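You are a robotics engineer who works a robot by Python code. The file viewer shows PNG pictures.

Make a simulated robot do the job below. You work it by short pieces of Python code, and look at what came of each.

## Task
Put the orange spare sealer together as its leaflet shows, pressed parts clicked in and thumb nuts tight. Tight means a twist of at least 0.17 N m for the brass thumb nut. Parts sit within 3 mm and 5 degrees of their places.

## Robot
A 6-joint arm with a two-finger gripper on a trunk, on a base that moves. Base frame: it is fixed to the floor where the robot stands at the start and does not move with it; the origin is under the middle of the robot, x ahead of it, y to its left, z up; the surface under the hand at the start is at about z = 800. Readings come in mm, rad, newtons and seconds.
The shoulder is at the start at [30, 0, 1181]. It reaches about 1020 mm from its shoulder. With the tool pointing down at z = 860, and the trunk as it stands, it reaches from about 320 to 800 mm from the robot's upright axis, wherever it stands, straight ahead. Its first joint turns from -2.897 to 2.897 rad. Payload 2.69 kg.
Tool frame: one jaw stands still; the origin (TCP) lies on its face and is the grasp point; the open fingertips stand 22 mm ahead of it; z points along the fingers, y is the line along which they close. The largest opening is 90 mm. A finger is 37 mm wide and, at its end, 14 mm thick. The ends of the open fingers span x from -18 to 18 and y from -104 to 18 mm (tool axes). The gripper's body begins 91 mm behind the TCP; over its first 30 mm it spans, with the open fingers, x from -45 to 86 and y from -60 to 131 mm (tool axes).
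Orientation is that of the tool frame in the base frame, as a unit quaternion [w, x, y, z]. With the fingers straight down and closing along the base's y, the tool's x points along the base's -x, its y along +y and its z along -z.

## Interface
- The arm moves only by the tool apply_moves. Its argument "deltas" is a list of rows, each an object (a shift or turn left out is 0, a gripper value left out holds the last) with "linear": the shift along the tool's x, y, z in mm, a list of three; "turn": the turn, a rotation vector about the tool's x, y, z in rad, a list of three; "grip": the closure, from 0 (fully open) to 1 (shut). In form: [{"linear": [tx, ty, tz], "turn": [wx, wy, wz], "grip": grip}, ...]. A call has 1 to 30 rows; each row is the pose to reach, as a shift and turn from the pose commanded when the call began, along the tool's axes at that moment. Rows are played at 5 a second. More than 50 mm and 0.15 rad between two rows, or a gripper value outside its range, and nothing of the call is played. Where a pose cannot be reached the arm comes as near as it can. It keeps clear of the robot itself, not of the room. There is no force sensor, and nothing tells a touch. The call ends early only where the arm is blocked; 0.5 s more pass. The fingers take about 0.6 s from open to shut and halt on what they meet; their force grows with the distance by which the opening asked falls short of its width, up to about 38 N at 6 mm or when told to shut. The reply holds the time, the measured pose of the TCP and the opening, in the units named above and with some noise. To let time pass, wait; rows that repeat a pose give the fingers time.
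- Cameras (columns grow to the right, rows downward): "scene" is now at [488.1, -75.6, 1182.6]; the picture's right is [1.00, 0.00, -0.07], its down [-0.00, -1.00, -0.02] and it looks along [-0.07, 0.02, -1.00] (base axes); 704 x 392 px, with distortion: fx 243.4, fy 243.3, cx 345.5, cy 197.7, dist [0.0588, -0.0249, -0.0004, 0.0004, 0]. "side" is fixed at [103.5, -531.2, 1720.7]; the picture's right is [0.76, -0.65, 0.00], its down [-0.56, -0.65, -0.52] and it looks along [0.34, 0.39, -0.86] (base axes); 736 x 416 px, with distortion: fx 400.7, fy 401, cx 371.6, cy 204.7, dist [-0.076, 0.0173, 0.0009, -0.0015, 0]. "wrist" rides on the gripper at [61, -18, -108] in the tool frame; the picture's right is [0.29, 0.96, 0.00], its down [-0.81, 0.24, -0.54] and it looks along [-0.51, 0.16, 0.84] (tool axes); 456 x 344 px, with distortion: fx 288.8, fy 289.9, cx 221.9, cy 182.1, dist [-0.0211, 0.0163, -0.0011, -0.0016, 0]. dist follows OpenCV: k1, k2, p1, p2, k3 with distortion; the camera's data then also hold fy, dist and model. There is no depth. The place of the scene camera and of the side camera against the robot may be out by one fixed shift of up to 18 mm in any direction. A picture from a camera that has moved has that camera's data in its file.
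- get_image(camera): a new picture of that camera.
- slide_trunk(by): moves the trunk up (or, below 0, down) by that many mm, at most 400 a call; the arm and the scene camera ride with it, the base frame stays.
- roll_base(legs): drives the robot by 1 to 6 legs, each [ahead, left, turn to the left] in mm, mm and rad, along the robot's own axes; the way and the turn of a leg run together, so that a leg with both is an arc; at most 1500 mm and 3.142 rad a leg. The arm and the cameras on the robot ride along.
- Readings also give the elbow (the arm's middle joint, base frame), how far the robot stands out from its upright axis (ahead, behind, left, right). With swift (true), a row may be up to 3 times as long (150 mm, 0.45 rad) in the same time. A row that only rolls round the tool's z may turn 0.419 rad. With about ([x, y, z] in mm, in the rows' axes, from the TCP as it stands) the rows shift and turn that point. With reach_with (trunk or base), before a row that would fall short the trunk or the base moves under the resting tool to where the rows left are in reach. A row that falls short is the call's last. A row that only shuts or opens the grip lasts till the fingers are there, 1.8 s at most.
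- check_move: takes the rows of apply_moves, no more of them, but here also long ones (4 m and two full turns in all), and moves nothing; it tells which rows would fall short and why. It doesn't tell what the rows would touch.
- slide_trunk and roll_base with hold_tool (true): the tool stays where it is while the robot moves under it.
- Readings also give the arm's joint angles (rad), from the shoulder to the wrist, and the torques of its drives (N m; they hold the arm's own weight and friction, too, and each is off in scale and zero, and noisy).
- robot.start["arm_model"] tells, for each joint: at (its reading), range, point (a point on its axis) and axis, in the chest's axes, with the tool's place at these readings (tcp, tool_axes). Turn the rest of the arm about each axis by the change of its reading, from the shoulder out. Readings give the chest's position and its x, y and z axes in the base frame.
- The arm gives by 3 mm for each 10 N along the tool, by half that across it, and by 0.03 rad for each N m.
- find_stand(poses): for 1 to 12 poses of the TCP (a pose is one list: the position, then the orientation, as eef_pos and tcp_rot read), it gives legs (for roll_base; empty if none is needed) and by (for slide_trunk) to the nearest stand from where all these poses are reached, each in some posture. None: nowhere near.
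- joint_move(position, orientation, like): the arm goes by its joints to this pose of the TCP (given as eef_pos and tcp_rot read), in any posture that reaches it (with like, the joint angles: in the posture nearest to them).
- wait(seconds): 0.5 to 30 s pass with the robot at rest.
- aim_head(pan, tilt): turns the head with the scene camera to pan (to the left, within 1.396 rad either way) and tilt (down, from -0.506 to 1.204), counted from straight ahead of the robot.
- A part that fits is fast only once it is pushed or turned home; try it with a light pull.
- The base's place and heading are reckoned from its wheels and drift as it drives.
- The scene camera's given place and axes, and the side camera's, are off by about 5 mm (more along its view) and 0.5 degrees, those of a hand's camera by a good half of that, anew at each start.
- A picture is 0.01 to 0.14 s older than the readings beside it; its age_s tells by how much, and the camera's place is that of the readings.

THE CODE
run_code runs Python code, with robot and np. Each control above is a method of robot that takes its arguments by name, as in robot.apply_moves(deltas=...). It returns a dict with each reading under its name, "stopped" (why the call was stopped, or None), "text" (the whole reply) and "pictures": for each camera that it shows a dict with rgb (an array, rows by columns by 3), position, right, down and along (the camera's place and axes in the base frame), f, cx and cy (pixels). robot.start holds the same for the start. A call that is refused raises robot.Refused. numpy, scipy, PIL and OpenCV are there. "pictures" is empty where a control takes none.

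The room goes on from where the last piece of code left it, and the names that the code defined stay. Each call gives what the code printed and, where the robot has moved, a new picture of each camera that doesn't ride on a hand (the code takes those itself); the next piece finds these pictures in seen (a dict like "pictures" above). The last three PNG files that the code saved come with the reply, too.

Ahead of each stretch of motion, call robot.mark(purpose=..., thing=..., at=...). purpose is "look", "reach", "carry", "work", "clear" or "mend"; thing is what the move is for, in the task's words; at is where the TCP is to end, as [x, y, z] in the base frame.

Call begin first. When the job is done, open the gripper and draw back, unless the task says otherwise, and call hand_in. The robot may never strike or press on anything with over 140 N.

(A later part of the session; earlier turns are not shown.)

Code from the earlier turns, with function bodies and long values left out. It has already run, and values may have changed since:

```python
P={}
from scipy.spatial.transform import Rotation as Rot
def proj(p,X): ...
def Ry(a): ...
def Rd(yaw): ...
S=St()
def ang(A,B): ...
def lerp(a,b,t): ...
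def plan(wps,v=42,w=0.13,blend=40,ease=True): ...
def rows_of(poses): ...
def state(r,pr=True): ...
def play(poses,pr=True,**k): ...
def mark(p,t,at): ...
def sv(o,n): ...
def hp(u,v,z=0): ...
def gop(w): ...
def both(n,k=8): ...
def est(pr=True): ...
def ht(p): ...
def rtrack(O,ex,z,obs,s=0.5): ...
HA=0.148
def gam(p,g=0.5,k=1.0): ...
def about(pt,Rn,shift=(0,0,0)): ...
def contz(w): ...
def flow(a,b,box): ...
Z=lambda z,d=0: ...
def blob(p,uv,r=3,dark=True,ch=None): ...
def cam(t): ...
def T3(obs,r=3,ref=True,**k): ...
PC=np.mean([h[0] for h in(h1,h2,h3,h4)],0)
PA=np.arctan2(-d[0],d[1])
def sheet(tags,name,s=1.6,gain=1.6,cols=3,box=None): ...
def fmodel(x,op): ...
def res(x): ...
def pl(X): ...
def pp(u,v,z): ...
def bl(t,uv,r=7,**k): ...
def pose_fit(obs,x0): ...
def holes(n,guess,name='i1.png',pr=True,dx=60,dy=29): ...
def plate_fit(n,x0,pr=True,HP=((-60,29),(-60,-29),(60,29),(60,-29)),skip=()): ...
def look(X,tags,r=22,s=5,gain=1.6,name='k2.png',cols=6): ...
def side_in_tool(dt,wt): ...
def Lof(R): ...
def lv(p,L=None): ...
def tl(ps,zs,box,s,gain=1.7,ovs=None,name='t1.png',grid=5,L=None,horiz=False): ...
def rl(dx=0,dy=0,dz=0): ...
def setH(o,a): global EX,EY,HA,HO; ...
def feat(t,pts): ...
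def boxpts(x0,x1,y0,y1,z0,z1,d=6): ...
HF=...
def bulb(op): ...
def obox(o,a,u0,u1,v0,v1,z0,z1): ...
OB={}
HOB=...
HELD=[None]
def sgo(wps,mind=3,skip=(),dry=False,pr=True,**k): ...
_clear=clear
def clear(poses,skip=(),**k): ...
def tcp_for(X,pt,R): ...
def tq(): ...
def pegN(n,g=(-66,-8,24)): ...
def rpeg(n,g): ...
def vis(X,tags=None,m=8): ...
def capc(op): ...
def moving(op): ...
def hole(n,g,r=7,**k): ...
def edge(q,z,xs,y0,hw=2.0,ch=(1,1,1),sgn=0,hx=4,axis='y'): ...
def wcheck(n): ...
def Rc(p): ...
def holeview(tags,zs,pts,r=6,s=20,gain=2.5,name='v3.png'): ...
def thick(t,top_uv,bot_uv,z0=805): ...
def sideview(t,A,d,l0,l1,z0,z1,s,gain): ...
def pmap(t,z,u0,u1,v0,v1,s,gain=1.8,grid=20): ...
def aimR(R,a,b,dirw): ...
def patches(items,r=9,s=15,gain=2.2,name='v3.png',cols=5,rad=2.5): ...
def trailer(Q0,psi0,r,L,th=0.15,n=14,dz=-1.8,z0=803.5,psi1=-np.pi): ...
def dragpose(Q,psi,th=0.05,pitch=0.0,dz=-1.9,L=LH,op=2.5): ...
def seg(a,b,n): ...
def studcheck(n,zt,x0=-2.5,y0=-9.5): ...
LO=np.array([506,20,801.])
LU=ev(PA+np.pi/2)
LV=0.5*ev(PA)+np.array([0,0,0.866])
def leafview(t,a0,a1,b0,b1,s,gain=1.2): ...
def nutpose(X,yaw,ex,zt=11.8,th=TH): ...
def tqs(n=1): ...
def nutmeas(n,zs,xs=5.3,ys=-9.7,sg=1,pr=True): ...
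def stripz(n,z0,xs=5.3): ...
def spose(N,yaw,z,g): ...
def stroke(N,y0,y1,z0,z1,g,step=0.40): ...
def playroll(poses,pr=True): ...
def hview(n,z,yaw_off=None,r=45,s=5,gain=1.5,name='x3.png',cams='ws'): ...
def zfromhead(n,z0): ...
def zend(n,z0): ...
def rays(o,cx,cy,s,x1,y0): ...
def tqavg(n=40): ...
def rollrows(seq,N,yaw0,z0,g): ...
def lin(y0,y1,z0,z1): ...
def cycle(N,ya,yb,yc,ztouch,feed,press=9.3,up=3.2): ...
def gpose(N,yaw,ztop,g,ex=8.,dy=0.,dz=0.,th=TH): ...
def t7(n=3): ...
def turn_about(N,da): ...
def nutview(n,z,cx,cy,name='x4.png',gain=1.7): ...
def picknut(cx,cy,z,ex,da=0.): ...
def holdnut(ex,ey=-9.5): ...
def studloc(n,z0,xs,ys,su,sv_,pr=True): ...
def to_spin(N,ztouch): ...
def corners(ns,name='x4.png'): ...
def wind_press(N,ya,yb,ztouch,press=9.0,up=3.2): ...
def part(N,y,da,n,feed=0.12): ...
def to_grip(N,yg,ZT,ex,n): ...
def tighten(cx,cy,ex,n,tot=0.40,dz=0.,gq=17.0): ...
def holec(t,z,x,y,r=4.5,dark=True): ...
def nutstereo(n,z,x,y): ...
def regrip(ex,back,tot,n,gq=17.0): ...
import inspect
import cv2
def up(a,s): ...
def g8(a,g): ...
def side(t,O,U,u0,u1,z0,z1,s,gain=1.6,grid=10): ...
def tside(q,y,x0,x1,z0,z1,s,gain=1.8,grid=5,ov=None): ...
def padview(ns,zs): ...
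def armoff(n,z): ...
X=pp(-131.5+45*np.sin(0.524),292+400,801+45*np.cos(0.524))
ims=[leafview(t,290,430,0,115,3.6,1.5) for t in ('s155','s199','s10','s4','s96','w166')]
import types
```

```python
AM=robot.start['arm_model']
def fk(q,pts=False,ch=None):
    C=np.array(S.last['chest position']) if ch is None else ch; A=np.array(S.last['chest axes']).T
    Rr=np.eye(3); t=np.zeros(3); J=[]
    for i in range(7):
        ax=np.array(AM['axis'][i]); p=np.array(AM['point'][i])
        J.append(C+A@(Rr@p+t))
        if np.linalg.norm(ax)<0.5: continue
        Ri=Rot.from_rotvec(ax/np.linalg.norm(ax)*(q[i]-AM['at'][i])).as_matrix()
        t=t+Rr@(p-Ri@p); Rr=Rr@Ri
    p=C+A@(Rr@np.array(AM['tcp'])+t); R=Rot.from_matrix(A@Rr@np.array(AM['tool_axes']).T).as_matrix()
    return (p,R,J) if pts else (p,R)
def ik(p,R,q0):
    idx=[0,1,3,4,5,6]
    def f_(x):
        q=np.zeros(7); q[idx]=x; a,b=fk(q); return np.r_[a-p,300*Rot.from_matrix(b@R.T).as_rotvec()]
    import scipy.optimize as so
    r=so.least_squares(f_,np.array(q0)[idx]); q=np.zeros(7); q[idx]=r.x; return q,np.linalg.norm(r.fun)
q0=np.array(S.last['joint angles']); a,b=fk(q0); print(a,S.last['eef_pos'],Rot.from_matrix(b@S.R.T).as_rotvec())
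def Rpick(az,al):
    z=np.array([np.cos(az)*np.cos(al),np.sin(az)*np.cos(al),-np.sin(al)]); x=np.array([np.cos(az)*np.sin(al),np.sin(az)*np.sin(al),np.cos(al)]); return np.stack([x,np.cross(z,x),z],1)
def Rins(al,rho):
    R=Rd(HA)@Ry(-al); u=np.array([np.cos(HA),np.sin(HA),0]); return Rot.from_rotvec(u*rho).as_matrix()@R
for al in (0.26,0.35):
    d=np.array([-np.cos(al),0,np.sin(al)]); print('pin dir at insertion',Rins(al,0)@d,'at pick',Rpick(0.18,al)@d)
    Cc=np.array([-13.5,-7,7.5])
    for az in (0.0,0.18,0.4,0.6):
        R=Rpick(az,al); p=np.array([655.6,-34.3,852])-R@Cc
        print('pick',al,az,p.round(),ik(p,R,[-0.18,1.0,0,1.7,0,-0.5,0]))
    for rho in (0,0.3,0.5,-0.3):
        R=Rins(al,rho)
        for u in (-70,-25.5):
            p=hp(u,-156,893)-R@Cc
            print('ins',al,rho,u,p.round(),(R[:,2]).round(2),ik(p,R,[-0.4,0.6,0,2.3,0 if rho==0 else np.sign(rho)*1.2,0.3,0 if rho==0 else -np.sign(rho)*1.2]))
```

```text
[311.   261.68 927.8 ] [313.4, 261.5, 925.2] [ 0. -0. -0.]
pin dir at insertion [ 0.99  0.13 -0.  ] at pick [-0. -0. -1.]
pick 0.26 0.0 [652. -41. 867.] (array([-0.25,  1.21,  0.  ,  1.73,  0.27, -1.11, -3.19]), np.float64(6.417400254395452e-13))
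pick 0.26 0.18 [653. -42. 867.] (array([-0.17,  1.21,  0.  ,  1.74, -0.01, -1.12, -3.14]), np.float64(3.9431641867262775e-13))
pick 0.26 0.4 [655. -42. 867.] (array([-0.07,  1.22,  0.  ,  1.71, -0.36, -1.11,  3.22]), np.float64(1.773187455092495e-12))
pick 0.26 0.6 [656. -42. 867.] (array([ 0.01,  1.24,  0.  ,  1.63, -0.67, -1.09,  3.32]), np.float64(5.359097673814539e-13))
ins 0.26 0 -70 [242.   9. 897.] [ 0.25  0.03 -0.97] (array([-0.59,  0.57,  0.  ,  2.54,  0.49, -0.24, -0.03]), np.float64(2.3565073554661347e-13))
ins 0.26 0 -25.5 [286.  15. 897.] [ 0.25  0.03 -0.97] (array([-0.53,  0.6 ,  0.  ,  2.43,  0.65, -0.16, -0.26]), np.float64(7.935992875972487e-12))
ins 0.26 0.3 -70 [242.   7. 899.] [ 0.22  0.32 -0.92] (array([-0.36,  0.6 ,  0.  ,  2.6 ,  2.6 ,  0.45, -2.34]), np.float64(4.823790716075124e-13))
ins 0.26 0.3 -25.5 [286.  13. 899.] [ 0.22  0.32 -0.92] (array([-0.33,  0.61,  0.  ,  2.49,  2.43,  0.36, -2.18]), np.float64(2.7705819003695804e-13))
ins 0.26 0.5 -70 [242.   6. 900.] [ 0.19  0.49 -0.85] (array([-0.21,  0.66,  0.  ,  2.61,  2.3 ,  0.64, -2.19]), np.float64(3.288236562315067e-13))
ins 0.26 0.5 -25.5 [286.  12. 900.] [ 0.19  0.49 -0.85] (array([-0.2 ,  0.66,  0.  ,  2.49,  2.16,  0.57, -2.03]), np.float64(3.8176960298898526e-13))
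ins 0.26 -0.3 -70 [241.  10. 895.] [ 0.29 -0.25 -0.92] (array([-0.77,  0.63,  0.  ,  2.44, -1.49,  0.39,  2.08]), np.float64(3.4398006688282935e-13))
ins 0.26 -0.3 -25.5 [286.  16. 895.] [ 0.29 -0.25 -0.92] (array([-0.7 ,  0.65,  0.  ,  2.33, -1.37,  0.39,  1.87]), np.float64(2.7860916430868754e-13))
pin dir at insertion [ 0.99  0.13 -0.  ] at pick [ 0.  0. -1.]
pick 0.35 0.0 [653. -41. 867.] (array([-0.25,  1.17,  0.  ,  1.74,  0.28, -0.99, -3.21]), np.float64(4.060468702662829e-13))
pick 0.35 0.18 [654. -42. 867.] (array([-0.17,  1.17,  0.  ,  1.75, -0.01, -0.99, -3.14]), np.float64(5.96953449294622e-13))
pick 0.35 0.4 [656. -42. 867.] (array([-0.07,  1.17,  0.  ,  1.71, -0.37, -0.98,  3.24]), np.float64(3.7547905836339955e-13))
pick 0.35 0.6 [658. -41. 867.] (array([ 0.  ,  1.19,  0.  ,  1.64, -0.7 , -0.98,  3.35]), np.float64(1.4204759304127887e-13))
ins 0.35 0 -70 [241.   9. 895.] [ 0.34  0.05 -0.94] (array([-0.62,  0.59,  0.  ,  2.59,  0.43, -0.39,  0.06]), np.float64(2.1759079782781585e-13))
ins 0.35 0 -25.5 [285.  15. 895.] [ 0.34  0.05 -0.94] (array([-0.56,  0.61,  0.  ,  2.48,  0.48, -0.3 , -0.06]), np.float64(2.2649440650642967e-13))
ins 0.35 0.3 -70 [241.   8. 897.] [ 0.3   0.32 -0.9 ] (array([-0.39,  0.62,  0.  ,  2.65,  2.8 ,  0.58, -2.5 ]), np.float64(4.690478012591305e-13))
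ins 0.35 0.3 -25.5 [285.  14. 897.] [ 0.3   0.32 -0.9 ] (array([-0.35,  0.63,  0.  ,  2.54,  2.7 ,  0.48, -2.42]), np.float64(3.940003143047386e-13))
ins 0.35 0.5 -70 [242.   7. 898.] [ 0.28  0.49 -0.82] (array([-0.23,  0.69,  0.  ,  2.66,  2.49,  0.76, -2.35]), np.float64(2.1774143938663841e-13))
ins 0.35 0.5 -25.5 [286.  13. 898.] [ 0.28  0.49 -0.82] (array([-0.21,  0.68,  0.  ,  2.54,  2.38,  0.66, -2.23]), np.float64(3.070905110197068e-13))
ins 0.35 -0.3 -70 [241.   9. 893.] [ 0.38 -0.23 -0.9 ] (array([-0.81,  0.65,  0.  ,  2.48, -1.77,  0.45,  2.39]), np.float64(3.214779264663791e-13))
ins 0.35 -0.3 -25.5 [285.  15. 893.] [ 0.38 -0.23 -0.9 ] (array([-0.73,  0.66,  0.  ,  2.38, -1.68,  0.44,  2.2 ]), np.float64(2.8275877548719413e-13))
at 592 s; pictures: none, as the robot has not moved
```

```python
import scipy.optimize as so
def ik(p,R,q0,dz=0,dx=0):
    idx=[0,1,3,4,5,6]; ch=np.array(S.last['chest position'])+[dx,0,dz]
    def f_(x):
        q=np.zeros(7); q[idx]=x; a,b=fk(q,ch=ch); return np.r_[a-p,300*Rot.from_matrix(b@R.T).as_rotvec()]
    r=so.least_squares(f_,np.array(q0,float)[idx]); q=np.zeros(7); q[idx]=r.x; return q if np.linalg.norm(r.fun)<1e-3 else q*np.nan
Cc=np.array([-13.5,-7,7.5])
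for al in (0.2,0.3):
  for dz in (0,100,200):
    for az in (0.5,0.65):
        R=Rpick(az,al); p=np.array([655.6,-34.3,852])-R@Cc
        print('pick al',al,'dz',dz,'az',az,ik(p,R,[-0.1,1.2,0,1.7,2.6,1.1,0.1],dz))
    for rho in (0,0.3,0.5,0.8):
        R=Rins(al,rho)
        print('   ins rho',rho,[ik(hp(u,-156,893)-R@Cc,R,[-0.4,0.6,0,2.3,2.4,0.5,-2.3],dz) for u in (-75,-25.5)])
```

```text
pick al 0.2 dz 0 az 0.5 [-0.02  1.25  0.    1.66  2.63  1.17  0.11]
pick al 0.2 dz 0 az 0.65 [0.03 1.27 0.   1.59 2.41 1.16 0.19]
   ins rho 0 [array([-0.58,  0.56,  0.  ,  2.52,  3.71,  0.15, -3.27]), array([-0.52,  0.59,  0.  ,  2.4 , -2.03,  0.08,  2.41])]
   ins rho 0.3 [array([-0.35,  0.58,  0.  ,  2.58,  2.43,  0.38, -2.18]), array([-0.32,  0.61,  0.  ,  2.45,  2.16,  0.31, -1.93])]
   ins rho 0.5 [array([-0.2 ,  0.64,  0.  ,  2.59,  2.16,  0.58, -2.07]), array([-0.19,  0.66,  0.  ,  2.45,  1.98,  0.53, -1.86])]
   ins rho 0.8 [array([ 0.01,  0.79,  0.  ,  2.55,  1.87,  0.86, -2.01]), array([-0.01,  0.79,  0.  ,  2.42,  1.78,  0.83, -1.84])]
pick al 0.2 dz 100 az 0.5 [-0.03  1.49  0.    1.45  2.64  1.2   0.1 ]
pick al 0.2 dz 100 az 0.65 [0.03 1.51 0.   1.38 2.41 1.18 0.18]
   ins rho 0 [array([-0.58,  0.89,  0.  ,  2.44,  3.37,  0.38, -2.92]), array([-0.52,  0.89,  0.  ,  2.32,  3.43,  0.26, -3.04])]
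   ins rho 0.3 [array([-0.35,  0.92,  0.  ,  2.48,  2.69,  0.58, -2.47]), array([-0.32,  0.91,  0.  ,  2.36,  2.55,  0.46, -2.34])]
   ins rho 0.5 [array([-0.2 ,  0.98,  0.  ,  2.48,  2.38,  0.73, -2.35]), array([-0.19,  0.96,  0.  ,  2.35,  2.25,  0.63, -2.18])]
   ins rho 0.8 [array([ 0.01,  1.11,  0.  ,  2.4 ,  2.01,  0.93, -2.22]), array([-0.01,  1.08,  0.  ,  2.29,  1.92,  0.88, -2.05])]
pick al 0.2 dz 200 az 0.5 [-0.03  1.76  0.    1.14  2.63  1.16  0.12]
pick al 0.2 dz 200 az 0.65 [0.03 1.78 0.   1.05 2.4  1.14 0.21]
   ins rho 0 [array([-0.58,  1.18,  0.  ,  2.28,  3.31,  0.51, -2.85]), array([-0.52,  1.16,  0.  ,  2.17,  3.33,  0.38, -2.94])]
   ins rho 0.3 [array([-0.35,  1.22,  0.  ,  2.32,  2.76,  0.7 , -2.56]), array([-0.32,  1.19,  0.  ,  2.21,  2.66,  0.57, -2.47])]
   ins rho 0.5 [array([-0.2 ,  1.27,  0.  ,  2.3 ,  2.46,  0.81, -2.45]), array([-0.19,  1.24,  0.  ,  2.18,  2.35,  0.71, -2.31])]
   ins rho 0.8 [array([ 0.  ,  1.38,  0.  ,  2.2 ,  2.05,  0.96, -2.3 ]), array([-0.02,  1.35,  0.  ,  2.09,  1.98,  0.91, -2.14])]
pick al 0.3 dz 0 az 0.5 [-0.03  1.21  0.    1.68  2.62  1.05  0.14]
pick al 0.3 dz 0 az 0.65 [0.02 1.22 0.   1.61 2.38 1.04 0.22]
   ins rho 0 [array([-0.61,  0.58,  0.  ,  2.58,  3.59,  0.31, -3.11]), array([-0.54,  0.6 ,  0.  ,  2.45,  3.69,  0.22, -3.28])]
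   ins rho 0.3 [array([-0.38,  0.61,  0.  ,  2.64,  2.71,  0.52, -2.43]), array([-0.34,  0.62,  0.  ,  2.51,  2.56,  0.41, -2.31])]
   ins rho 0.5 [array([-0.22,  0.67,  0.  ,  2.64,  2.4 ,  0.7 , -2.28]), array([-0.2 ,  0.67,  0.  ,  2.51,  2.26,  0.61, -2.12])]
   ins rho 0.8 [array([-0.  ,  0.82,  0.  ,  2.6 ,  2.05,  0.95, -2.18]), array([-0.02,  0.8 ,  0.  ,  2.47,  1.97,  0.89, -2.01])]
pick al 0.3 dz 100 az 0.5 [-0.03  1.44  0.    1.48  2.63  1.08  0.11]
pick al 0.3 dz 100 az 0.65 [0.02 1.46 0.   1.41 2.4  1.07 0.19]
   ins rho 0 [array([-0.61,  0.92,  0.  ,  2.48,  3.4 ,  0.54, -2.9 ]), array([-0.54,  0.91,  0.  ,  2.37,  3.43,  0.42, -3.01])]
   ins rho 0.3 [array([-0.38,  0.96,  0.  ,  2.53,  2.84,  0.75, -2.58]), array([-0.34,  0.94,  0.  ,  2.41,  2.75,  0.61, -2.52])]
   ins rho 0.5 [array([-0.22,  1.02,  0.  ,  2.52,  2.54,  0.88, -2.48]), array([-0.21,  0.99,  0.  ,  2.4 ,  2.44,  0.75, -2.36])]
   ins rho 0.8 [array([-0.  ,  1.14,  0.  ,  2.45,  2.15,  1.04, -2.36]), array([-0.02,  1.11,  0.  ,  2.34,  2.08,  0.96, -2.2 ])]
pick al 0.3 dz 200 az 0.5 [-0.03  1.7   0.    1.2   2.62  1.06  0.13]
pick al 0.3 dz 200 az 0.65 [0.02 1.72 0.   1.12 2.38 1.04 0.22]
   ins rho 0 [array([-0.61,  1.21,  0.  ,  2.31,  3.36,  0.67, -2.85]), array([-0.55,  1.19,  0.  ,  2.21,  3.37,  0.55, -2.94])]
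   ins rho 0.3 [array([-0.38,  1.26,  0.  ,  2.35,  2.87,  0.86, -2.63]), array([-0.34,  1.22,  0.  ,  2.24,  2.8 ,  0.72, -2.59])]
   ins rho 0.5 [array([-0.22,  1.31,  0.  ,  2.33,  2.58,  0.96, -2.55]), array([-0.21,  1.27,  0.  ,  2.22,  2.51,  0.83, -2.45])]
   ins rho 0.8 [array([-0.  ,  1.42,  0.  ,  2.24,  2.18,  1.07, -2.41]), array([-0.02,  1.37,  0.  ,  2.14,  2.12,  1.  , -2.27])]
at 592 s; pictures: none, as the robot has not moved
```

```python
HELD[0]=None; HOB.pop('tang'); HOB['pad']=(-20,20,70,130,902,918.5)
mark('clear','black handle pad',rl(0,3,-158))
play([(S.p,S.R,gop(48)),(rl(0,3,-1),S.R,gop(48)),(rl(0,4,-8),S.R,gop(48))]); both(239,6)
c0=np.array(S.last['chest position'])
r=robot.slide_trunk(by=150); print(r['text'])
state(r); S.p=S.p+np.array(r['chest position'])-c0
est(); both(240,8)
```

```text
t 593.6 pos [315.8 261.  932.8] err [-0.88 -2.4  -0.3 ] rerr [0.003, 0.003, -0.004] open 47.6 stop None 
  q [-0.84, 0.777, 0.0, 1.693, 0.009, 0.668, 2.274] tq [-1.52, -26.79, 0.06, -7.41, -0.18, 0.02, 0.06]
time_s: 596.0
eef_pos: [317.3, 262.1, 1082.3]
tcp_rot: [-0.002, 0.66, 0.752, 0.0]
opening: 47.6
joint angles: [-0.838, 0.777, 0.0, 1.695, 0.009, 0.668, 2.274]
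joint torques: [-1.01, -27.8, 0.08, -6.96, 0.03, 0.15, -0.01]
elbow: [139.1, 58.9, 1592.5]
trunk travel left (down, up): [-400.0, 140.0]
robot x, y, heading: [-100.3, -169.4, 0.001]
stands out: [537.0, 270.0, 516.0, 270.0]
chest position: [-95.6, -168.9, 1330.2]
chest axes: [[1.0, 0.0014, -0.0026], [-0.0014, 1.0, -0.0024], [0.0026, 0.0024, 1.0]]
head pan, tilt: [-0.497, 0.497]
t 596.0 pos [ 317.3  262.1 1082.3] err [  0.62  -1.3  149.2 ] rerr [0.003, 0.003, -0.004] open 47.6 stop None 
  q [-0.838, 0.777, 0.0, 1.695, 0.009, 0.668, 2.274] tq [-1.01, -27.8, 0.08, -6.96, 0.03, 0.15, -0.01]
hand [ 317.3   261.52 1082.77] - cmd [-0.48 -1.89  0.17] cam-eef [ 0.01 -1.67  1.34] rot mrad [ 3.49  6.08 -5.59]
at 596 s; pictures: scene, side
```

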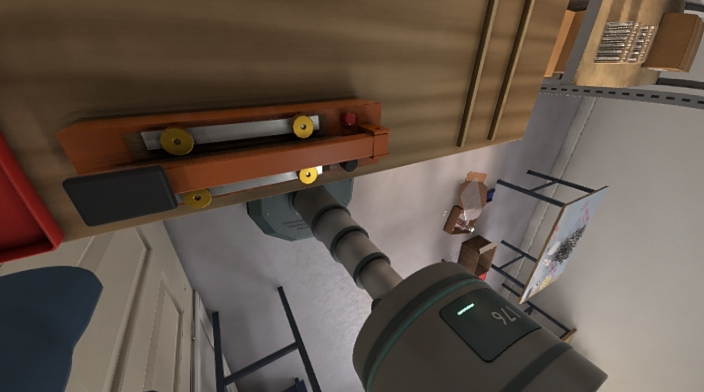

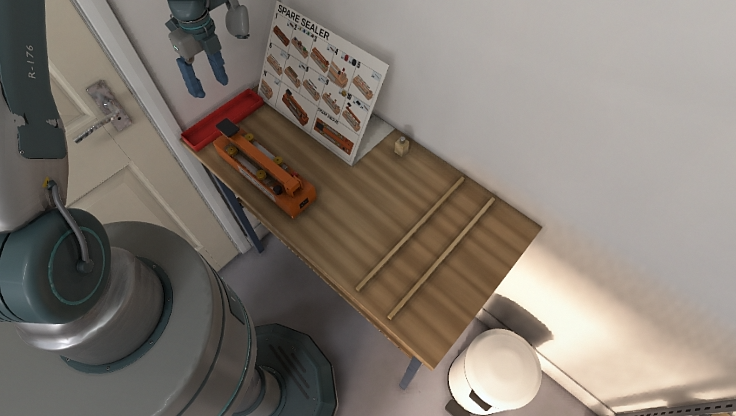

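```python
AL=0.24; AZ=0.55
DP=np.array([-np.cos(AL),0,np.sin(AL)])
RK=Rpick(AZ,AL)
Q=np.array([-10,-11,6.5]); UND=Q+DP*(22.5-Q@DP)        # underside of the head, tool frame
OB['pin']=obox([655.6,-34.3],PA,-7,7,-7,7,844.5,860); OB['block']=obox(PC,PA,-4.4,22.5,207,234,801,845)
pk=tcp_for([655.6,-34.3,844.7],UND,RK); print(UND,pk)
def jpath(pe,Re,qguess,ge,tf=None,n=200,bump=None):
    qs=ik(S.p,S.R,S.last['joint angles']); qe=ik(pe,Re,qguess); print('q',qs,qe)
    out=[]
    for t in np.linspace(0,1,n+1):
        w=np.array([t]*7) if tf is None else np.array(tf(t))
        p,R=fk(qs+(qe-qs)*w)
        out.append((p+(0 if bump is None else bump(t)),R,S.g+(ge-S.g)*t))
    return out
def resample(dense,v=42,w=0.13,vs=None):
    T=[0]
    for i in range(1,len(dense)):
        vv=v if vs is None else vs[i]
        T.append(T[-1]+max(np.linalg.norm(dense[i][0]-dense[i-1][0])/vv,ang(dense[i-1][1],dense[i][1])/w,1e-9))
    T=np.array(T); N=int(np.ceil(T[-1]+1.2)); wts=np.ones(N); wts[0]=0.5; wts[-1]=0.3; out=[]
    for s in np.cumsum(wts)/wts.sum()*T[-1]:
        i=min(max(np.searchsorted(T,s),1),len(T)-1); out.append(lerp(dense[i-1],dense[i],min(max((s-T[i-1])/(T[i]-T[i-1]),0),1)))
    return out
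sm=lambda t,a,b: (lambda x:x*x*(3-2*x))(np.clip((t-a)/(b-a),0,1))
eo=lambda t,k: 1-(1-t)**k
hvk=pk+[0,0,22]
dn=jpath(hvk,RK,[0,1.6,0,1.3,2.55,1.1,0.1],gop(26),tf=lambda t:[eo(t,2.0),t,0,eo(t,1.3),t,t,t])
ps=resample(dn); clear(ps,lim=80,top_=10); print(len(ps))
for p,R,g in ps: print(p.round(),R[:,2].round(2),R[:,0].round(2))
```

```text
[-20.92 -11.     9.17] [658.79 -43.24 867.2 ]
q [-0.84  0.78  0.    1.68  0.    0.67  2.27] [-0.01  1.55  0.    1.37  2.56  1.14  0.13]
clearance: ['moving/leaf -10.0 @16/19', 'fixed/leaf -10.0 @15/19', 'head/leaf -9.9 @9/19', 'fixed/pin 8.9 @19/19', 'moving/pin 14.3 @19/19', 'head/wall 15.7 @15/19', 'head/pin 20.7 @14/19', 'fixed/block 21.9 @19/19', 'moving/block 23.6 @19/19', 'fixed/wall 26.3 @18/19']
19
[ 328.  251. 1074.] [-0.05  0.02 -1.  ] [-0.09  1.    0.02]
[ 346.  230. 1057.] [-0.13  0.07 -0.99] [-0.01  1.    0.07]
[ 363.  211. 1042.] [-0.2   0.14 -0.97] [0.08 0.99 0.13]
[ 380.  197. 1029.] [-0.25  0.24 -0.94] [0.16 0.97 0.2 ]
[ 399.  184. 1018.] [-0.27  0.34 -0.9 ] [0.24 0.93 0.28]
[ 418.  174. 1009.] [-0.27  0.45 -0.85] [0.32 0.87 0.36]
[ 440.  164. 1001.] [-0.24  0.56 -0.8 ] [0.39 0.81 0.45]
[463. 154. 993.] [-0.18  0.65 -0.74] [0.44 0.72 0.53]
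[488. 143. 987.] [-0.11  0.73 -0.67] [0.48 0.63 0.61]
[513. 130. 981.] [-0.01  0.79 -0.61] [0.5  0.53 0.68]
[538. 116. 974.] [ 0.09  0.83 -0.55] [0.5  0.44 0.75]
[563.  99. 967.] [ 0.2   0.85 -0.49] [0.49 0.34 0.8 ]
[586.  80. 959.] [ 0.32  0.85 -0.43] [0.46 0.26 0.85]
[608.  60. 950.] [ 0.43  0.82 -0.38] [0.41 0.19 0.89]
[626.  37. 939.] [ 0.54  0.78 -0.33] [0.36 0.14 0.92]
[641.  13. 927.] [ 0.64  0.71 -0.29] [0.31 0.11 0.95]
[652. -11. 912.] [ 0.73  0.63 -0.26] [0.26 0.1  0.96]
[658. -36. 895.] [ 0.81  0.54 -0.24] [0.21 0.12 0.97]
[659. -43. 889.] [ 0.83  0.51 -0.24] [0.2  0.12 0.97]
at 596 s; pictures: none, as the robot has not moved
```

```python
def qtrace(ps,q=None,pr=True):
    q=ik(S.p,S.R,S.last['joint angles']) if q is None else q; out=[q]
    prev=(S.p,S.R,S.g)
    for ps_ in ps:
        for t in (0.34,0.67,1.0):
            p,R,_=lerp(prev,ps_,t); q=ik(p,R,q)
        prev=ps_; out.append(q)
        if pr: print(ps_[0].round(),ps_[1][:,2].round(2),q[[0,1,3,4,5,6]])
    out=np.array(out); print('max step',np.abs(np.diff(out,axis=0)).max(0),'min',out.min(0),'max',out.max(0)); return out
def bez(pts,t):
    pts=[np.array(p,float) for p in pts]
    while len(pts)>1: pts=[a*(1-t)+b*t for a,b in zip(pts[:-1],pts[1:])]
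    return pts[0]
def Rbez(Rs,t):
    while len(Rs)>1: Rs=[a@Rot.from_rotvec(Rot.from_matrix(a.T@b).as_rotvec()*t).as_matrix() for a,b in zip(Rs[:-1],Rs[1:])]
    return Rs[0]
Rm=dn[90][1]
pts=[S.p,[330,60,1060],[470,-130,1000],hvk+[-55,-50,30],hvk]
dn2=[(bez(pts,t),Rbez([S.R,Rm,RK],t),S.g+(gop(26)-S.g)*t) for t in np.linspace(0,1,200)]
ps=resample(dn2,w=0.10,vs=np.interp(np.arange(200),[0,150,199],[42,42,22])); clear(ps,lim=80,top_=10); print(len(ps)); qt=qtrace(ps)
print(robot.check_move(deltas=rows_of(ps))['text'])
```

```text
clearance: ['fixed/pin 8.9 @21/21', 'moving/pin 14.3 @21/21', 'fixed/block 21.9 @21/21', 'moving/block 23.6 @21/21', 'fixed/wall 27.0 @21/21', 'head/table 29.6 @21/21', 'moving/leaf 35.6 @21/21', 'head/bat1 36.1 @21/21', 'head/wall 43.3 @19/21', 'moving/wall 53.3 @21/21']
21
[ 319.  244. 1080.] [-0.02  0.03 -1.  ] [-0.8   0.76  1.74  0.07  0.62  2.21]
[ 325.  204. 1075.] [-0.04  0.1  -0.99] [-0.71  0.73  1.85  0.21  0.54  2.04]
[ 334.  166. 1068.] [-0.06  0.17 -0.98] [-0.61  0.71  1.93  0.4   0.48  1.83]
[ 347.  129. 1061.] [-0.07  0.24 -0.97] [-0.5   0.71  1.98  0.6   0.46  1.58]
[ 362.   93. 1052.] [-0.07  0.31 -0.95] [-0.39  0.73  2.01  0.79  0.46  1.35]
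[ 380.   58. 1042.] [-0.05  0.38 -0.92] [-0.28  0.76  2.01  0.95  0.49  1.14]
[ 401.   26. 1030.] [-0.02  0.45 -0.89] [-0.18  0.81  1.99  1.07  0.54  0.98]
[ 424.   -2. 1018.] [ 0.01  0.51 -0.86] [-0.09  0.86  1.95  1.17  0.59  0.86]
[ 448.  -26. 1005.] [ 0.06  0.57 -0.82] [-0.01  0.92  1.9   1.25  0.64  0.78]
[473. -45. 992.] [ 0.12  0.61 -0.78] [0.04 0.99 1.84 1.34 0.69 0.71]
[497. -59. 979.] [ 0.19  0.65 -0.74] [0.09 1.05 1.78 1.42 0.73 0.65]
[521. -69. 966.] [ 0.26  0.67 -0.69] [0.12 1.11 1.73 1.52 0.78 0.59]
[544. -75. 954.] [ 0.33  0.69 -0.65] [0.13 1.17 1.67 1.62 0.81 0.54]
[565. -77. 942.] [ 0.41  0.69 -0.6 ] [0.14 1.23 1.62 1.74 0.85 0.48]
[585. -76. 931.] [ 0.48  0.68 -0.54] [0.13 1.28 1.58 1.86 0.89 0.42]
[603. -73. 921.] [ 0.56  0.67 -0.49] [0.12 1.34 1.53 1.99 0.93 0.36]
[619. -68. 912.] [ 0.63  0.64 -0.43] [0.1  1.39 1.5  2.12 0.97 0.3 ]
[633. -61. 903.] [ 0.7   0.61 -0.38] [0.07 1.44 1.46 2.26 1.02 0.24]
[646. -54. 897.] [ 0.76  0.57 -0.32] [0.04 1.48 1.42 2.39 1.07 0.19]
[656. -46. 891.] [ 0.81  0.52 -0.26] [0.   1.53 1.38 2.52 1.12 0.15]
[659. -43. 889.] [ 0.83  0.51 -0.24] [-0.01  1.55  1.37  2.56  1.14  0.13]
max step [0.11 0.06 0.   0.1  0.2  0.08 0.24] min [-0.84  0.71  0.    1.37  0.    0.46  0.13] max [0.14 1.55 0.   2.01 2.56 1.14 2.27]
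every row is in reach
at 596 s; pictures: scene, side
```

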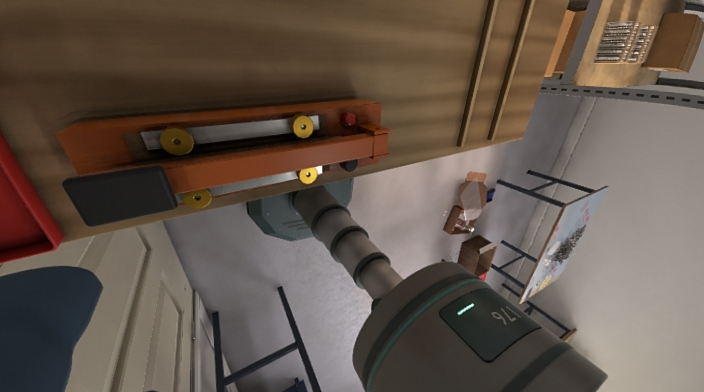

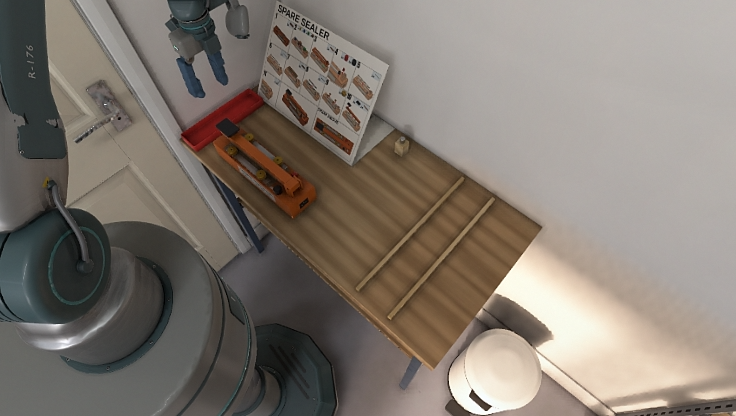

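```python
hvk=pk+[0,0,26]
pts=[S.p,[330,60,1060],[470,-130,1000],hvk+[-55,-50,30],hvk]
dn2=[(bez(pts,t),Rbez([S.R,Rm,RK],t),S.g+(gop(26)-S.g)*t) for t in np.linspace(0,1,200)]
ps=resample(dn2,w=0.10,vs=np.interp(np.arange(200),[0,150,199],[42,42,22])); d=clear(ps,lim=60)
mark('reach','hinge pin',pk)
if d>8: play(ps)
est(); both(241,8)
sv(g8(up(P['w241']['rgb'],2),1.3),'l2.png')
```

```text
clearance: ['fixed/pin 12.8 @21/21', 'moving/pin 17.2 @21/21', 'fixed/block 25.8 @21/21', 'fixed/wall 27.0 @21/21', 'moving/block 27.4 @21/21', 'head/table 33.6 @21/21']
t 601.5 pos [656.9 -46.4 892.9] err [-1.89 -3.16 -0.3 ] rerr [0.003, 0.004, -0.001] open 26.4 stop None 
  q [-0.005, 1.522, 0.0, 1.405, 2.559, 1.148, 0.124] tq [-1.82, -29.8, -0.14, -4.85, 0.25, 1.58, 0.12]
hand [657.29 -46.64 893.42] - cmd [-1.5  -3.4   0.22] cam-eef [ 1.11 -0.67  1.49] rot mrad [ 2.2   5.31 -0.24]
at 601 s; pictures: scene, side, l2.png
```

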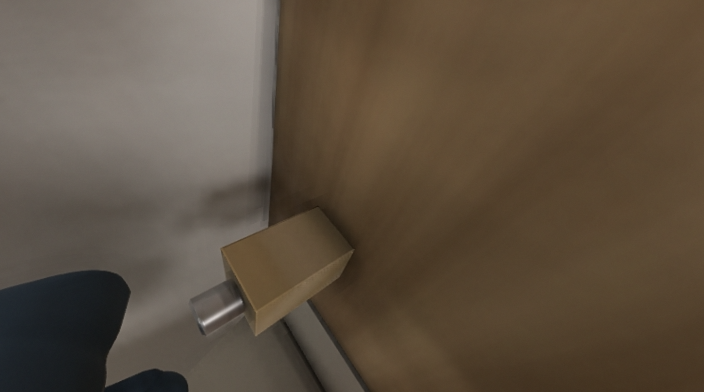

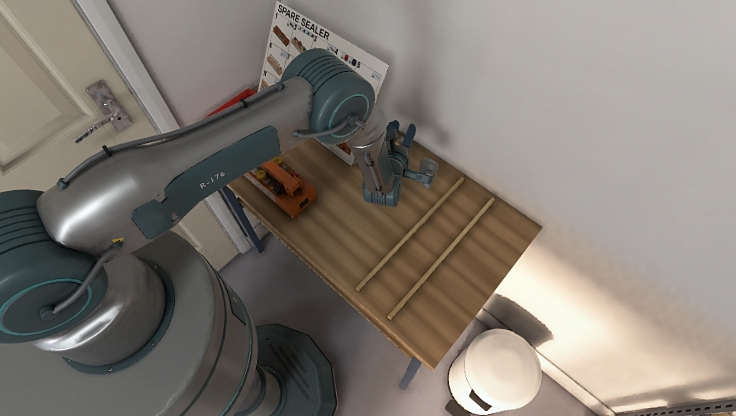

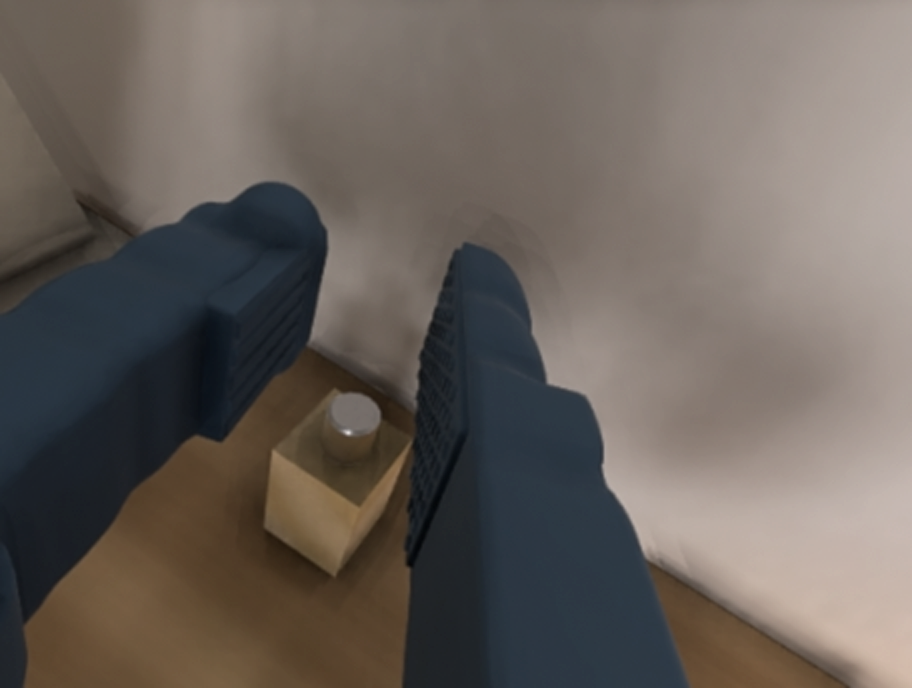

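```python
def basis(d):
    d=np.array(d,float); d/=np.linalg.norm(d); a=np.cross(d,[0,1.,0]); a/=np.linalg.norm(a); return d,a,np.cross(d,a)
def ring(c,d,r,n=48):
    d,a,b=basis(d); t=np.linspace(0,2*np.pi,n+1)[:,None]; return c+r*(np.cos(t)*a+np.sin(t)*b)
def sil(c0,c1,r0,r1,cp):
    d=(c1-c0)/np.linalg.norm(c1-c0); w=cp-c0; w=w-d*(w@d); D=np.linalg.norm(w); w/=D; n=np.cross(d,w); out=[]
    for sg in (1,-1):
        e=lambda r: w*(r/D)+sg*n*np.sqrt(1-(r/D)**2)
        out.append(np.array([c0+r0*e(r0),c1+r1*e(r1)]))
    return out
def pinlines(U,d,cp,Lh=15.,shank=None):
    d=np.array(d,float)/np.linalg.norm(d)
    L=[ring(U,d,7),ring(U-d*(Lh-1.2),d,7),ring(U-d*Lh,d,5.8)]+sil(U,U-d*(Lh-1.2),7,7,cp)
    if shank: L+=sil(U,U+d*shank[0],3,3,cp)+sil(U+d*shank[0],U+d*shank[1],3,shank[2],cp)+[ring(U+d*shank[1],d,shank[2])]
    return L
def ovl(q,lines,X,r,size=600,gain=1.5,cols=None):
    uv=proj(q,np.array(X,float))[0]; rr=r*q['f']/np.linalg.norm(np.array(X)-q['position']); sc=size/(2*rr); x0,y0=uv-rr
    M=np.array([[sc,0,-x0*sc],[0,sc,-y0*sc]]); o=np.ascontiguousarray(g8(cv2.warpAffine(q['rgb'],M,(size,size),flags=cv2.INTER_CUBIC),gain))
    for i,L in enumerate(lines):
        w=(proj(q,np.array(L))-[x0,y0])*sc; cv2.polylines(o,[np.round(w*8).astype(np.int32)],False,(0,255,0) if cols is None else cols[i],1,cv2.LINE_AA,3)
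    st=5 if rr<30 else 10
    for u in range(int(np.ceil(x0/st))*st,int(x0+2*rr),st): X_=int((u-x0)*sc); cv2.line(o,(X_,0),(X_,6),(0,255,255),1); cv2.putText(o,str(u),(X_+1,16),0,0.33,(0,255,255),1)
    for v in range(int(np.ceil(y0/st))*st,int(y0+2*rr),st): Y_=int((v-y0)*sc); cv2.line(o,(0,Y_),(6,Y_),(0,255,255),1); cv2.putText(o,str(v),(8,Y_+4),0,0.33,(0,255,255),1)
    return o
U0=UND+DP*26
sv(np.hstack([ovl(ht(P[t]),pinlines(U0,DP,ht(P[t])['position']),U0-DP*7,20,640,1.8) for t in('w241','s241')]),'x4.png'); print(U0)
```

```text
[-46.17 -11.    15.35]
at 601 s; pictures: x4.png
```

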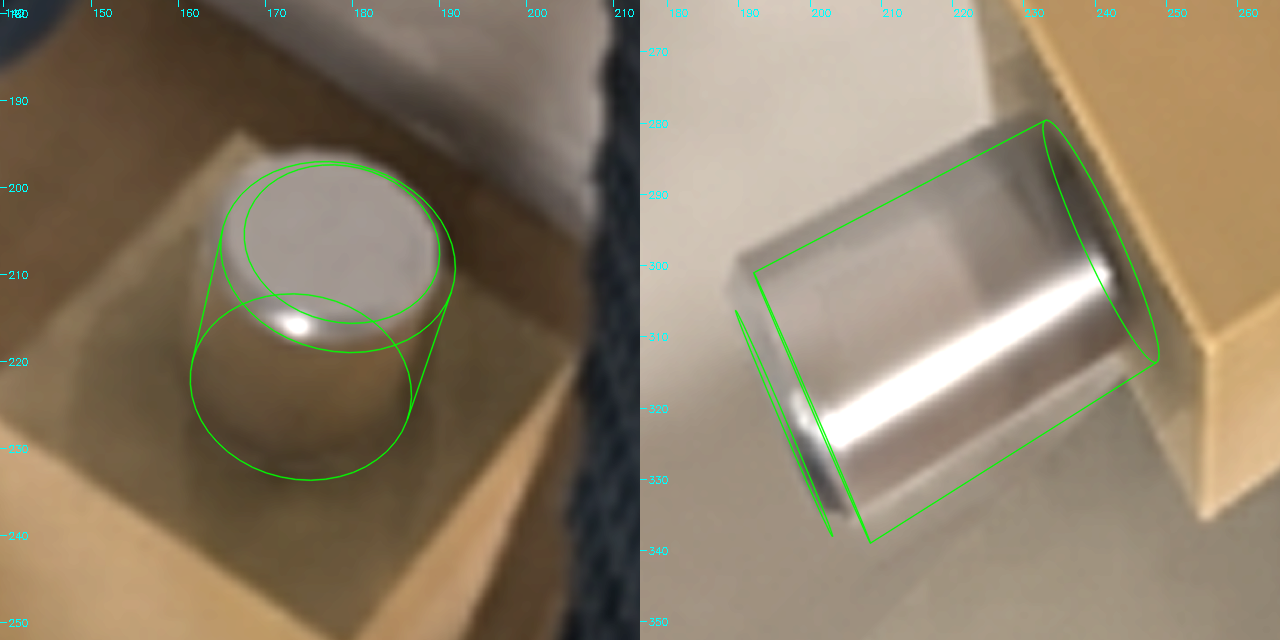

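```python
qw,qs=ht(P['w241']),ht(P['s241'])
def dline(L,uv):
    a,b=L; n=np.array([b[1]-a[1],a[0]-b[0]]); return (np.array(uv)-a)@n/np.linalg.norm(n)
def f_(x):
    T=x[:3]; r=[*(proj(qw,T)[0]-[177.2,205.2])]
    Ls=[proj(qs,l) for l in sil(T,T+DP*15,7,7,qs['position'])]; Ls.sort(key=lambda l:l[0][1])
    r+=[dline(Ls[0],(191,298.7)),dline(Ls[0],(227,279.2)),dline(Ls[1],(208,335.8)),dline(Ls[1],(243,314.3))]
    w=proj(qs,ring(T,DP,5.8)); r+=[dline([w[np.argmin(w[:,1])],w[np.argmax(w[:,1])]],(195,319.3))]
    return r
r=so.least_squares(f_,U0-DP*15); T=r.x; print(T,r.fun, T-(U0-DP*15))
sv(np.hstack([ovl(q,pinlines(T+DP*15,DP,q['position']),T+DP*7,20,640,1.8) for q in(qw,qs)]),'x4.png')
# fixed finger corner seen from the head camera
sv(np.hstack([tside(qs,y,-40,10,-25,35,10,3.0) for y in (0,7,14)]),'t2.png')
```

```text
[-31.35 -11.26  13.2 ] [ 1.62 -1.11  0.27  1.06  0.11 -0.17 -0.5 ] [ 0.25 -0.26  1.42]
at 601 s; pictures: x4.png, t2.png
```

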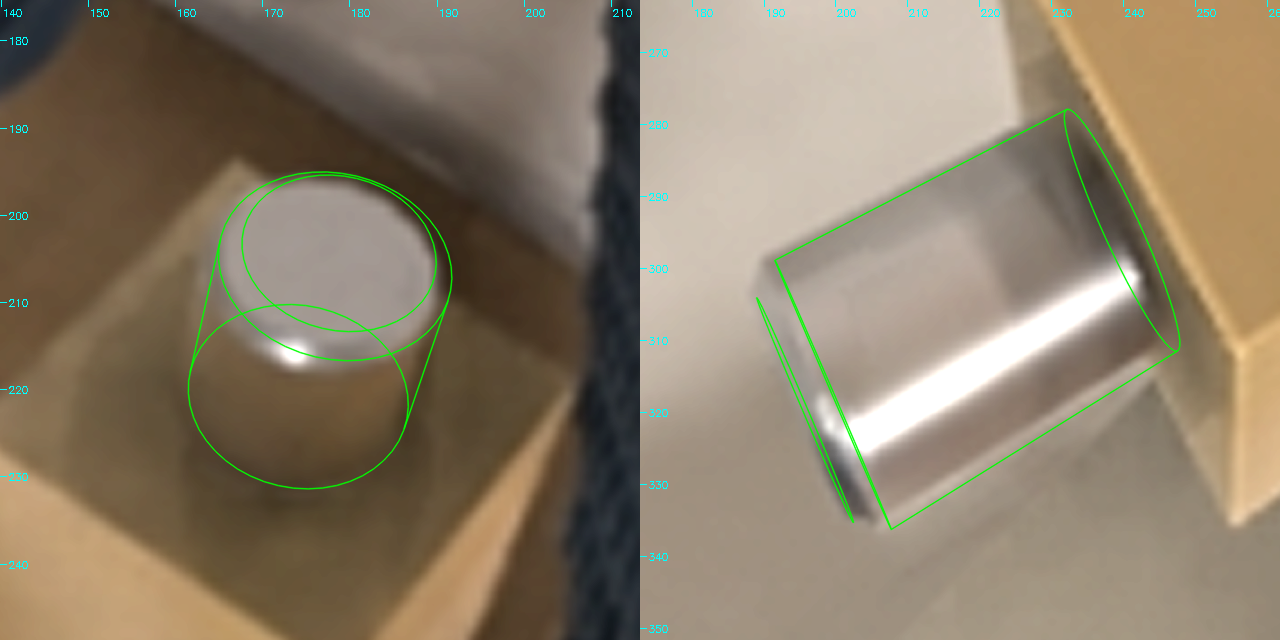

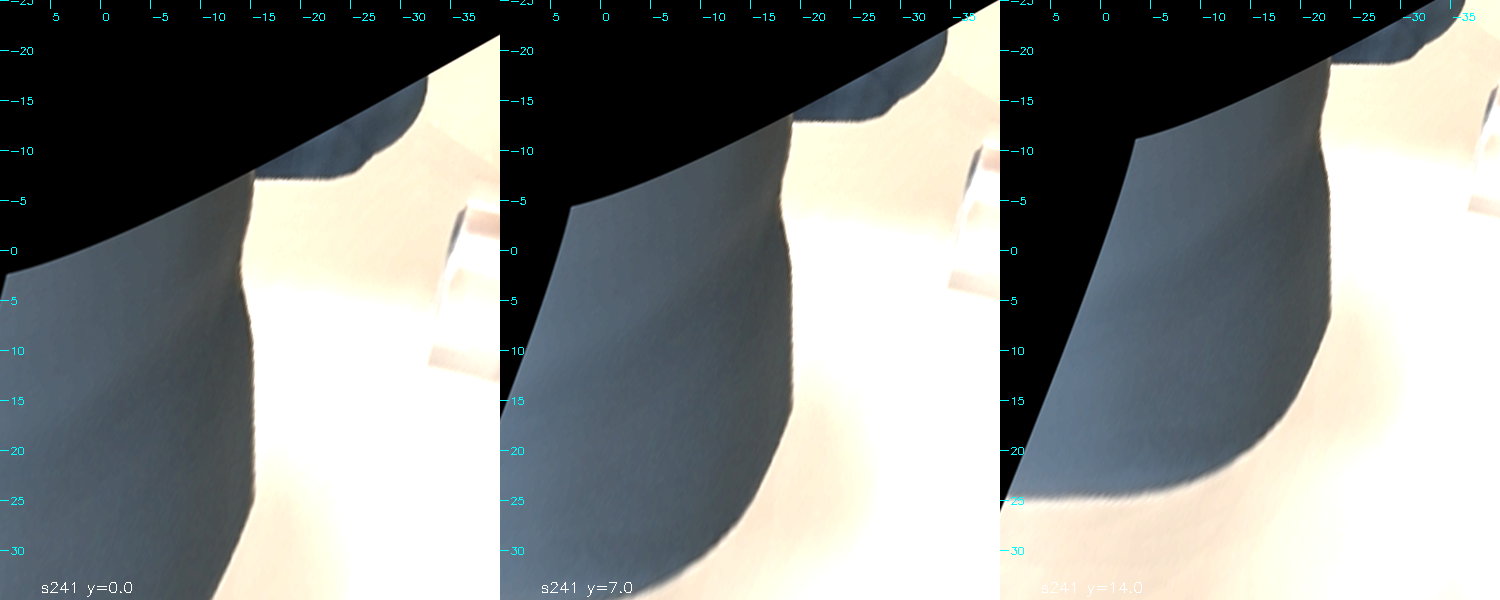

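```python
Tf=np.array([-7.03,-8.3,5.77]); D=np.array([-31.35,-11.45,13.0])-Tf; print(D)
pe=S.p+S.R@D
mark('reach','hinge pin',pe)
ps=plan([(S.p+S.R@(D-DP*14+[0,2,0]),S.R,gop(24),9),(pe,S.R,gop(21),6)],blend=4); clear(ps,skip=['pin']); play(ps)
est(); both(242,8); print(S.last['joint torques'])
qw,qs=ht(P['w242']),ht(P['s242'])
sv(np.hstack([ovl(q,pinlines(Tf+DP*14.3,DP,q['position'],14.3),Tf+DP*10,24,640,2.2) for q in(qw,qs)]),'x4.png')
```

```text
[-24.32  -3.15   7.23]
clearance: ['fixed/block 1.2 @5/5', 'moving/block 4.1 @5/5', 'head/table 8.3 @5/5', 'head/bat1 19.5 @5/5']
t 603.1 pos [655.1 -43.2 867.9] err [-3.11 -3.3   0.04] rerr [0.005, 0.004, 0.0] open 20.7 stop None 
  q [-0.014, 1.588, 0.0, 1.333, 2.566, 1.148, 0.127] tq [-1.03, -31.32, 0.15, -4.43, 0.15, 1.59, 0.03]
hand [655.85 -43.01 868.22] - cmd [-2.36 -3.11  0.36] cam-eef [2.14 0.54 0.9 ] rot mrad [7.69 1.32 0.21]
[-1.03, -31.32, 0.15, -4.43, 0.15, 1.59, 0.03]
at 603 s; pictures: scene, side, x4.png
```

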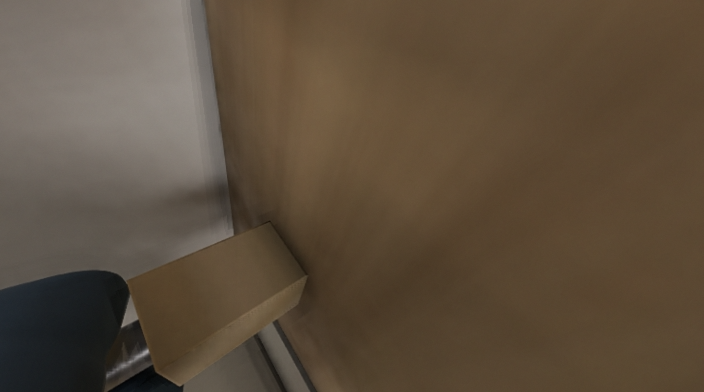

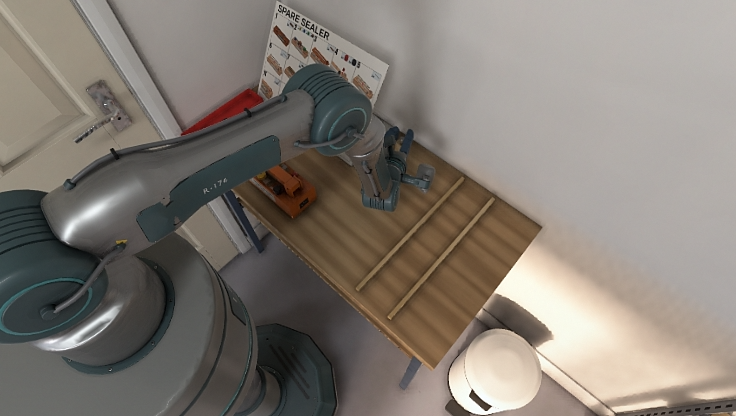

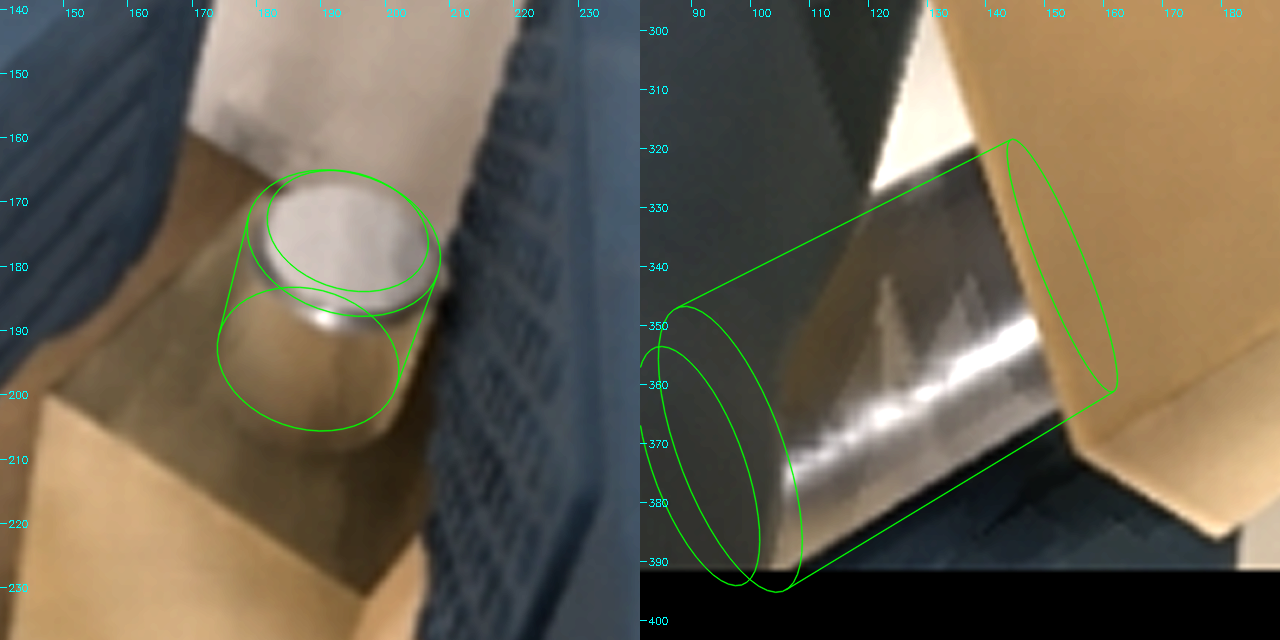

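```python
def f_(x):
    T=x[:3]; r=[*(proj(qw,T)[0]-[194.2,177.0]-[1.6,-1.1])]
    Ls=[proj(qs,l) for l in sil(T+DP*3,T+DP*13,7,7,qs['position'])]; Ls.sort(key=lambda l:l[0][1])
    r+=[dline(Ls[0],(121,327.6)),dline(Ls[0],(138,319.3)),dline(Ls[1],(108,390.5)),dline(Ls[1],(152,364.3))]
    return r
r=so.least_squares(f_,Tf); T=r.x; print(T,r.fun)
def f2(x):
    rr=f_(x); rr[0]+=1.6; rr[1]-=1.1; return rr
print(so.least_squares(f2,Tf).x)
```

```text
[-7.89 -7.44  6.08] [-0.12 -0.04 -0.17 -0.34  0.32  0.1 ]
[-9.19 -7.92  6.9 ]
at 603 s; pictures: none, as the robot has not moved
```

```python
pe=S.p+S.R@(DP*1.3+[0,-0.1,0])
play([(pe,S.R,gop(18)),(pe,S.R,gop(5)),(pe,S.R,gop(5))]); est(); both(243,8); print(S.op,S.last['joint torques'])
qw,qs=ht(P['w243']),ht(P['s243']); Tf=np.array([-7.1,-6.6,6.0])
sv(np.hstack([ovl(q,pinlines(Tf+DP*14.3,DP,q['position'],14.3),Tf+DP*10,24,640,2.2) for q in(qw,qs)]),'x4.png')
```

```text
t 604.0 pos [655.3 -42.8 867.4] err [-2.85 -2.98  0.84] rerr [0.006, 0.005, 0.002] open 11.8 stop None 
  q [-0.014, 1.592, 0.0, 1.328, 2.564, 1.147, 0.129] tq [0.37, -28.7, -0.4, -3.58, 0.34, 0.77, 0.07]
hand [656.04 -42.65 867.72] - cmd [-2.11 -2.84  1.16] cam-eef [2.12 0.43 0.91] rot mrad [8.03 1.21 0.91]
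11.8 [0.37, -28.7, -0.4, -3.58, 0.34, 0.77, 0.07]
at 604 s; pictures: scene, side, x4.png
```

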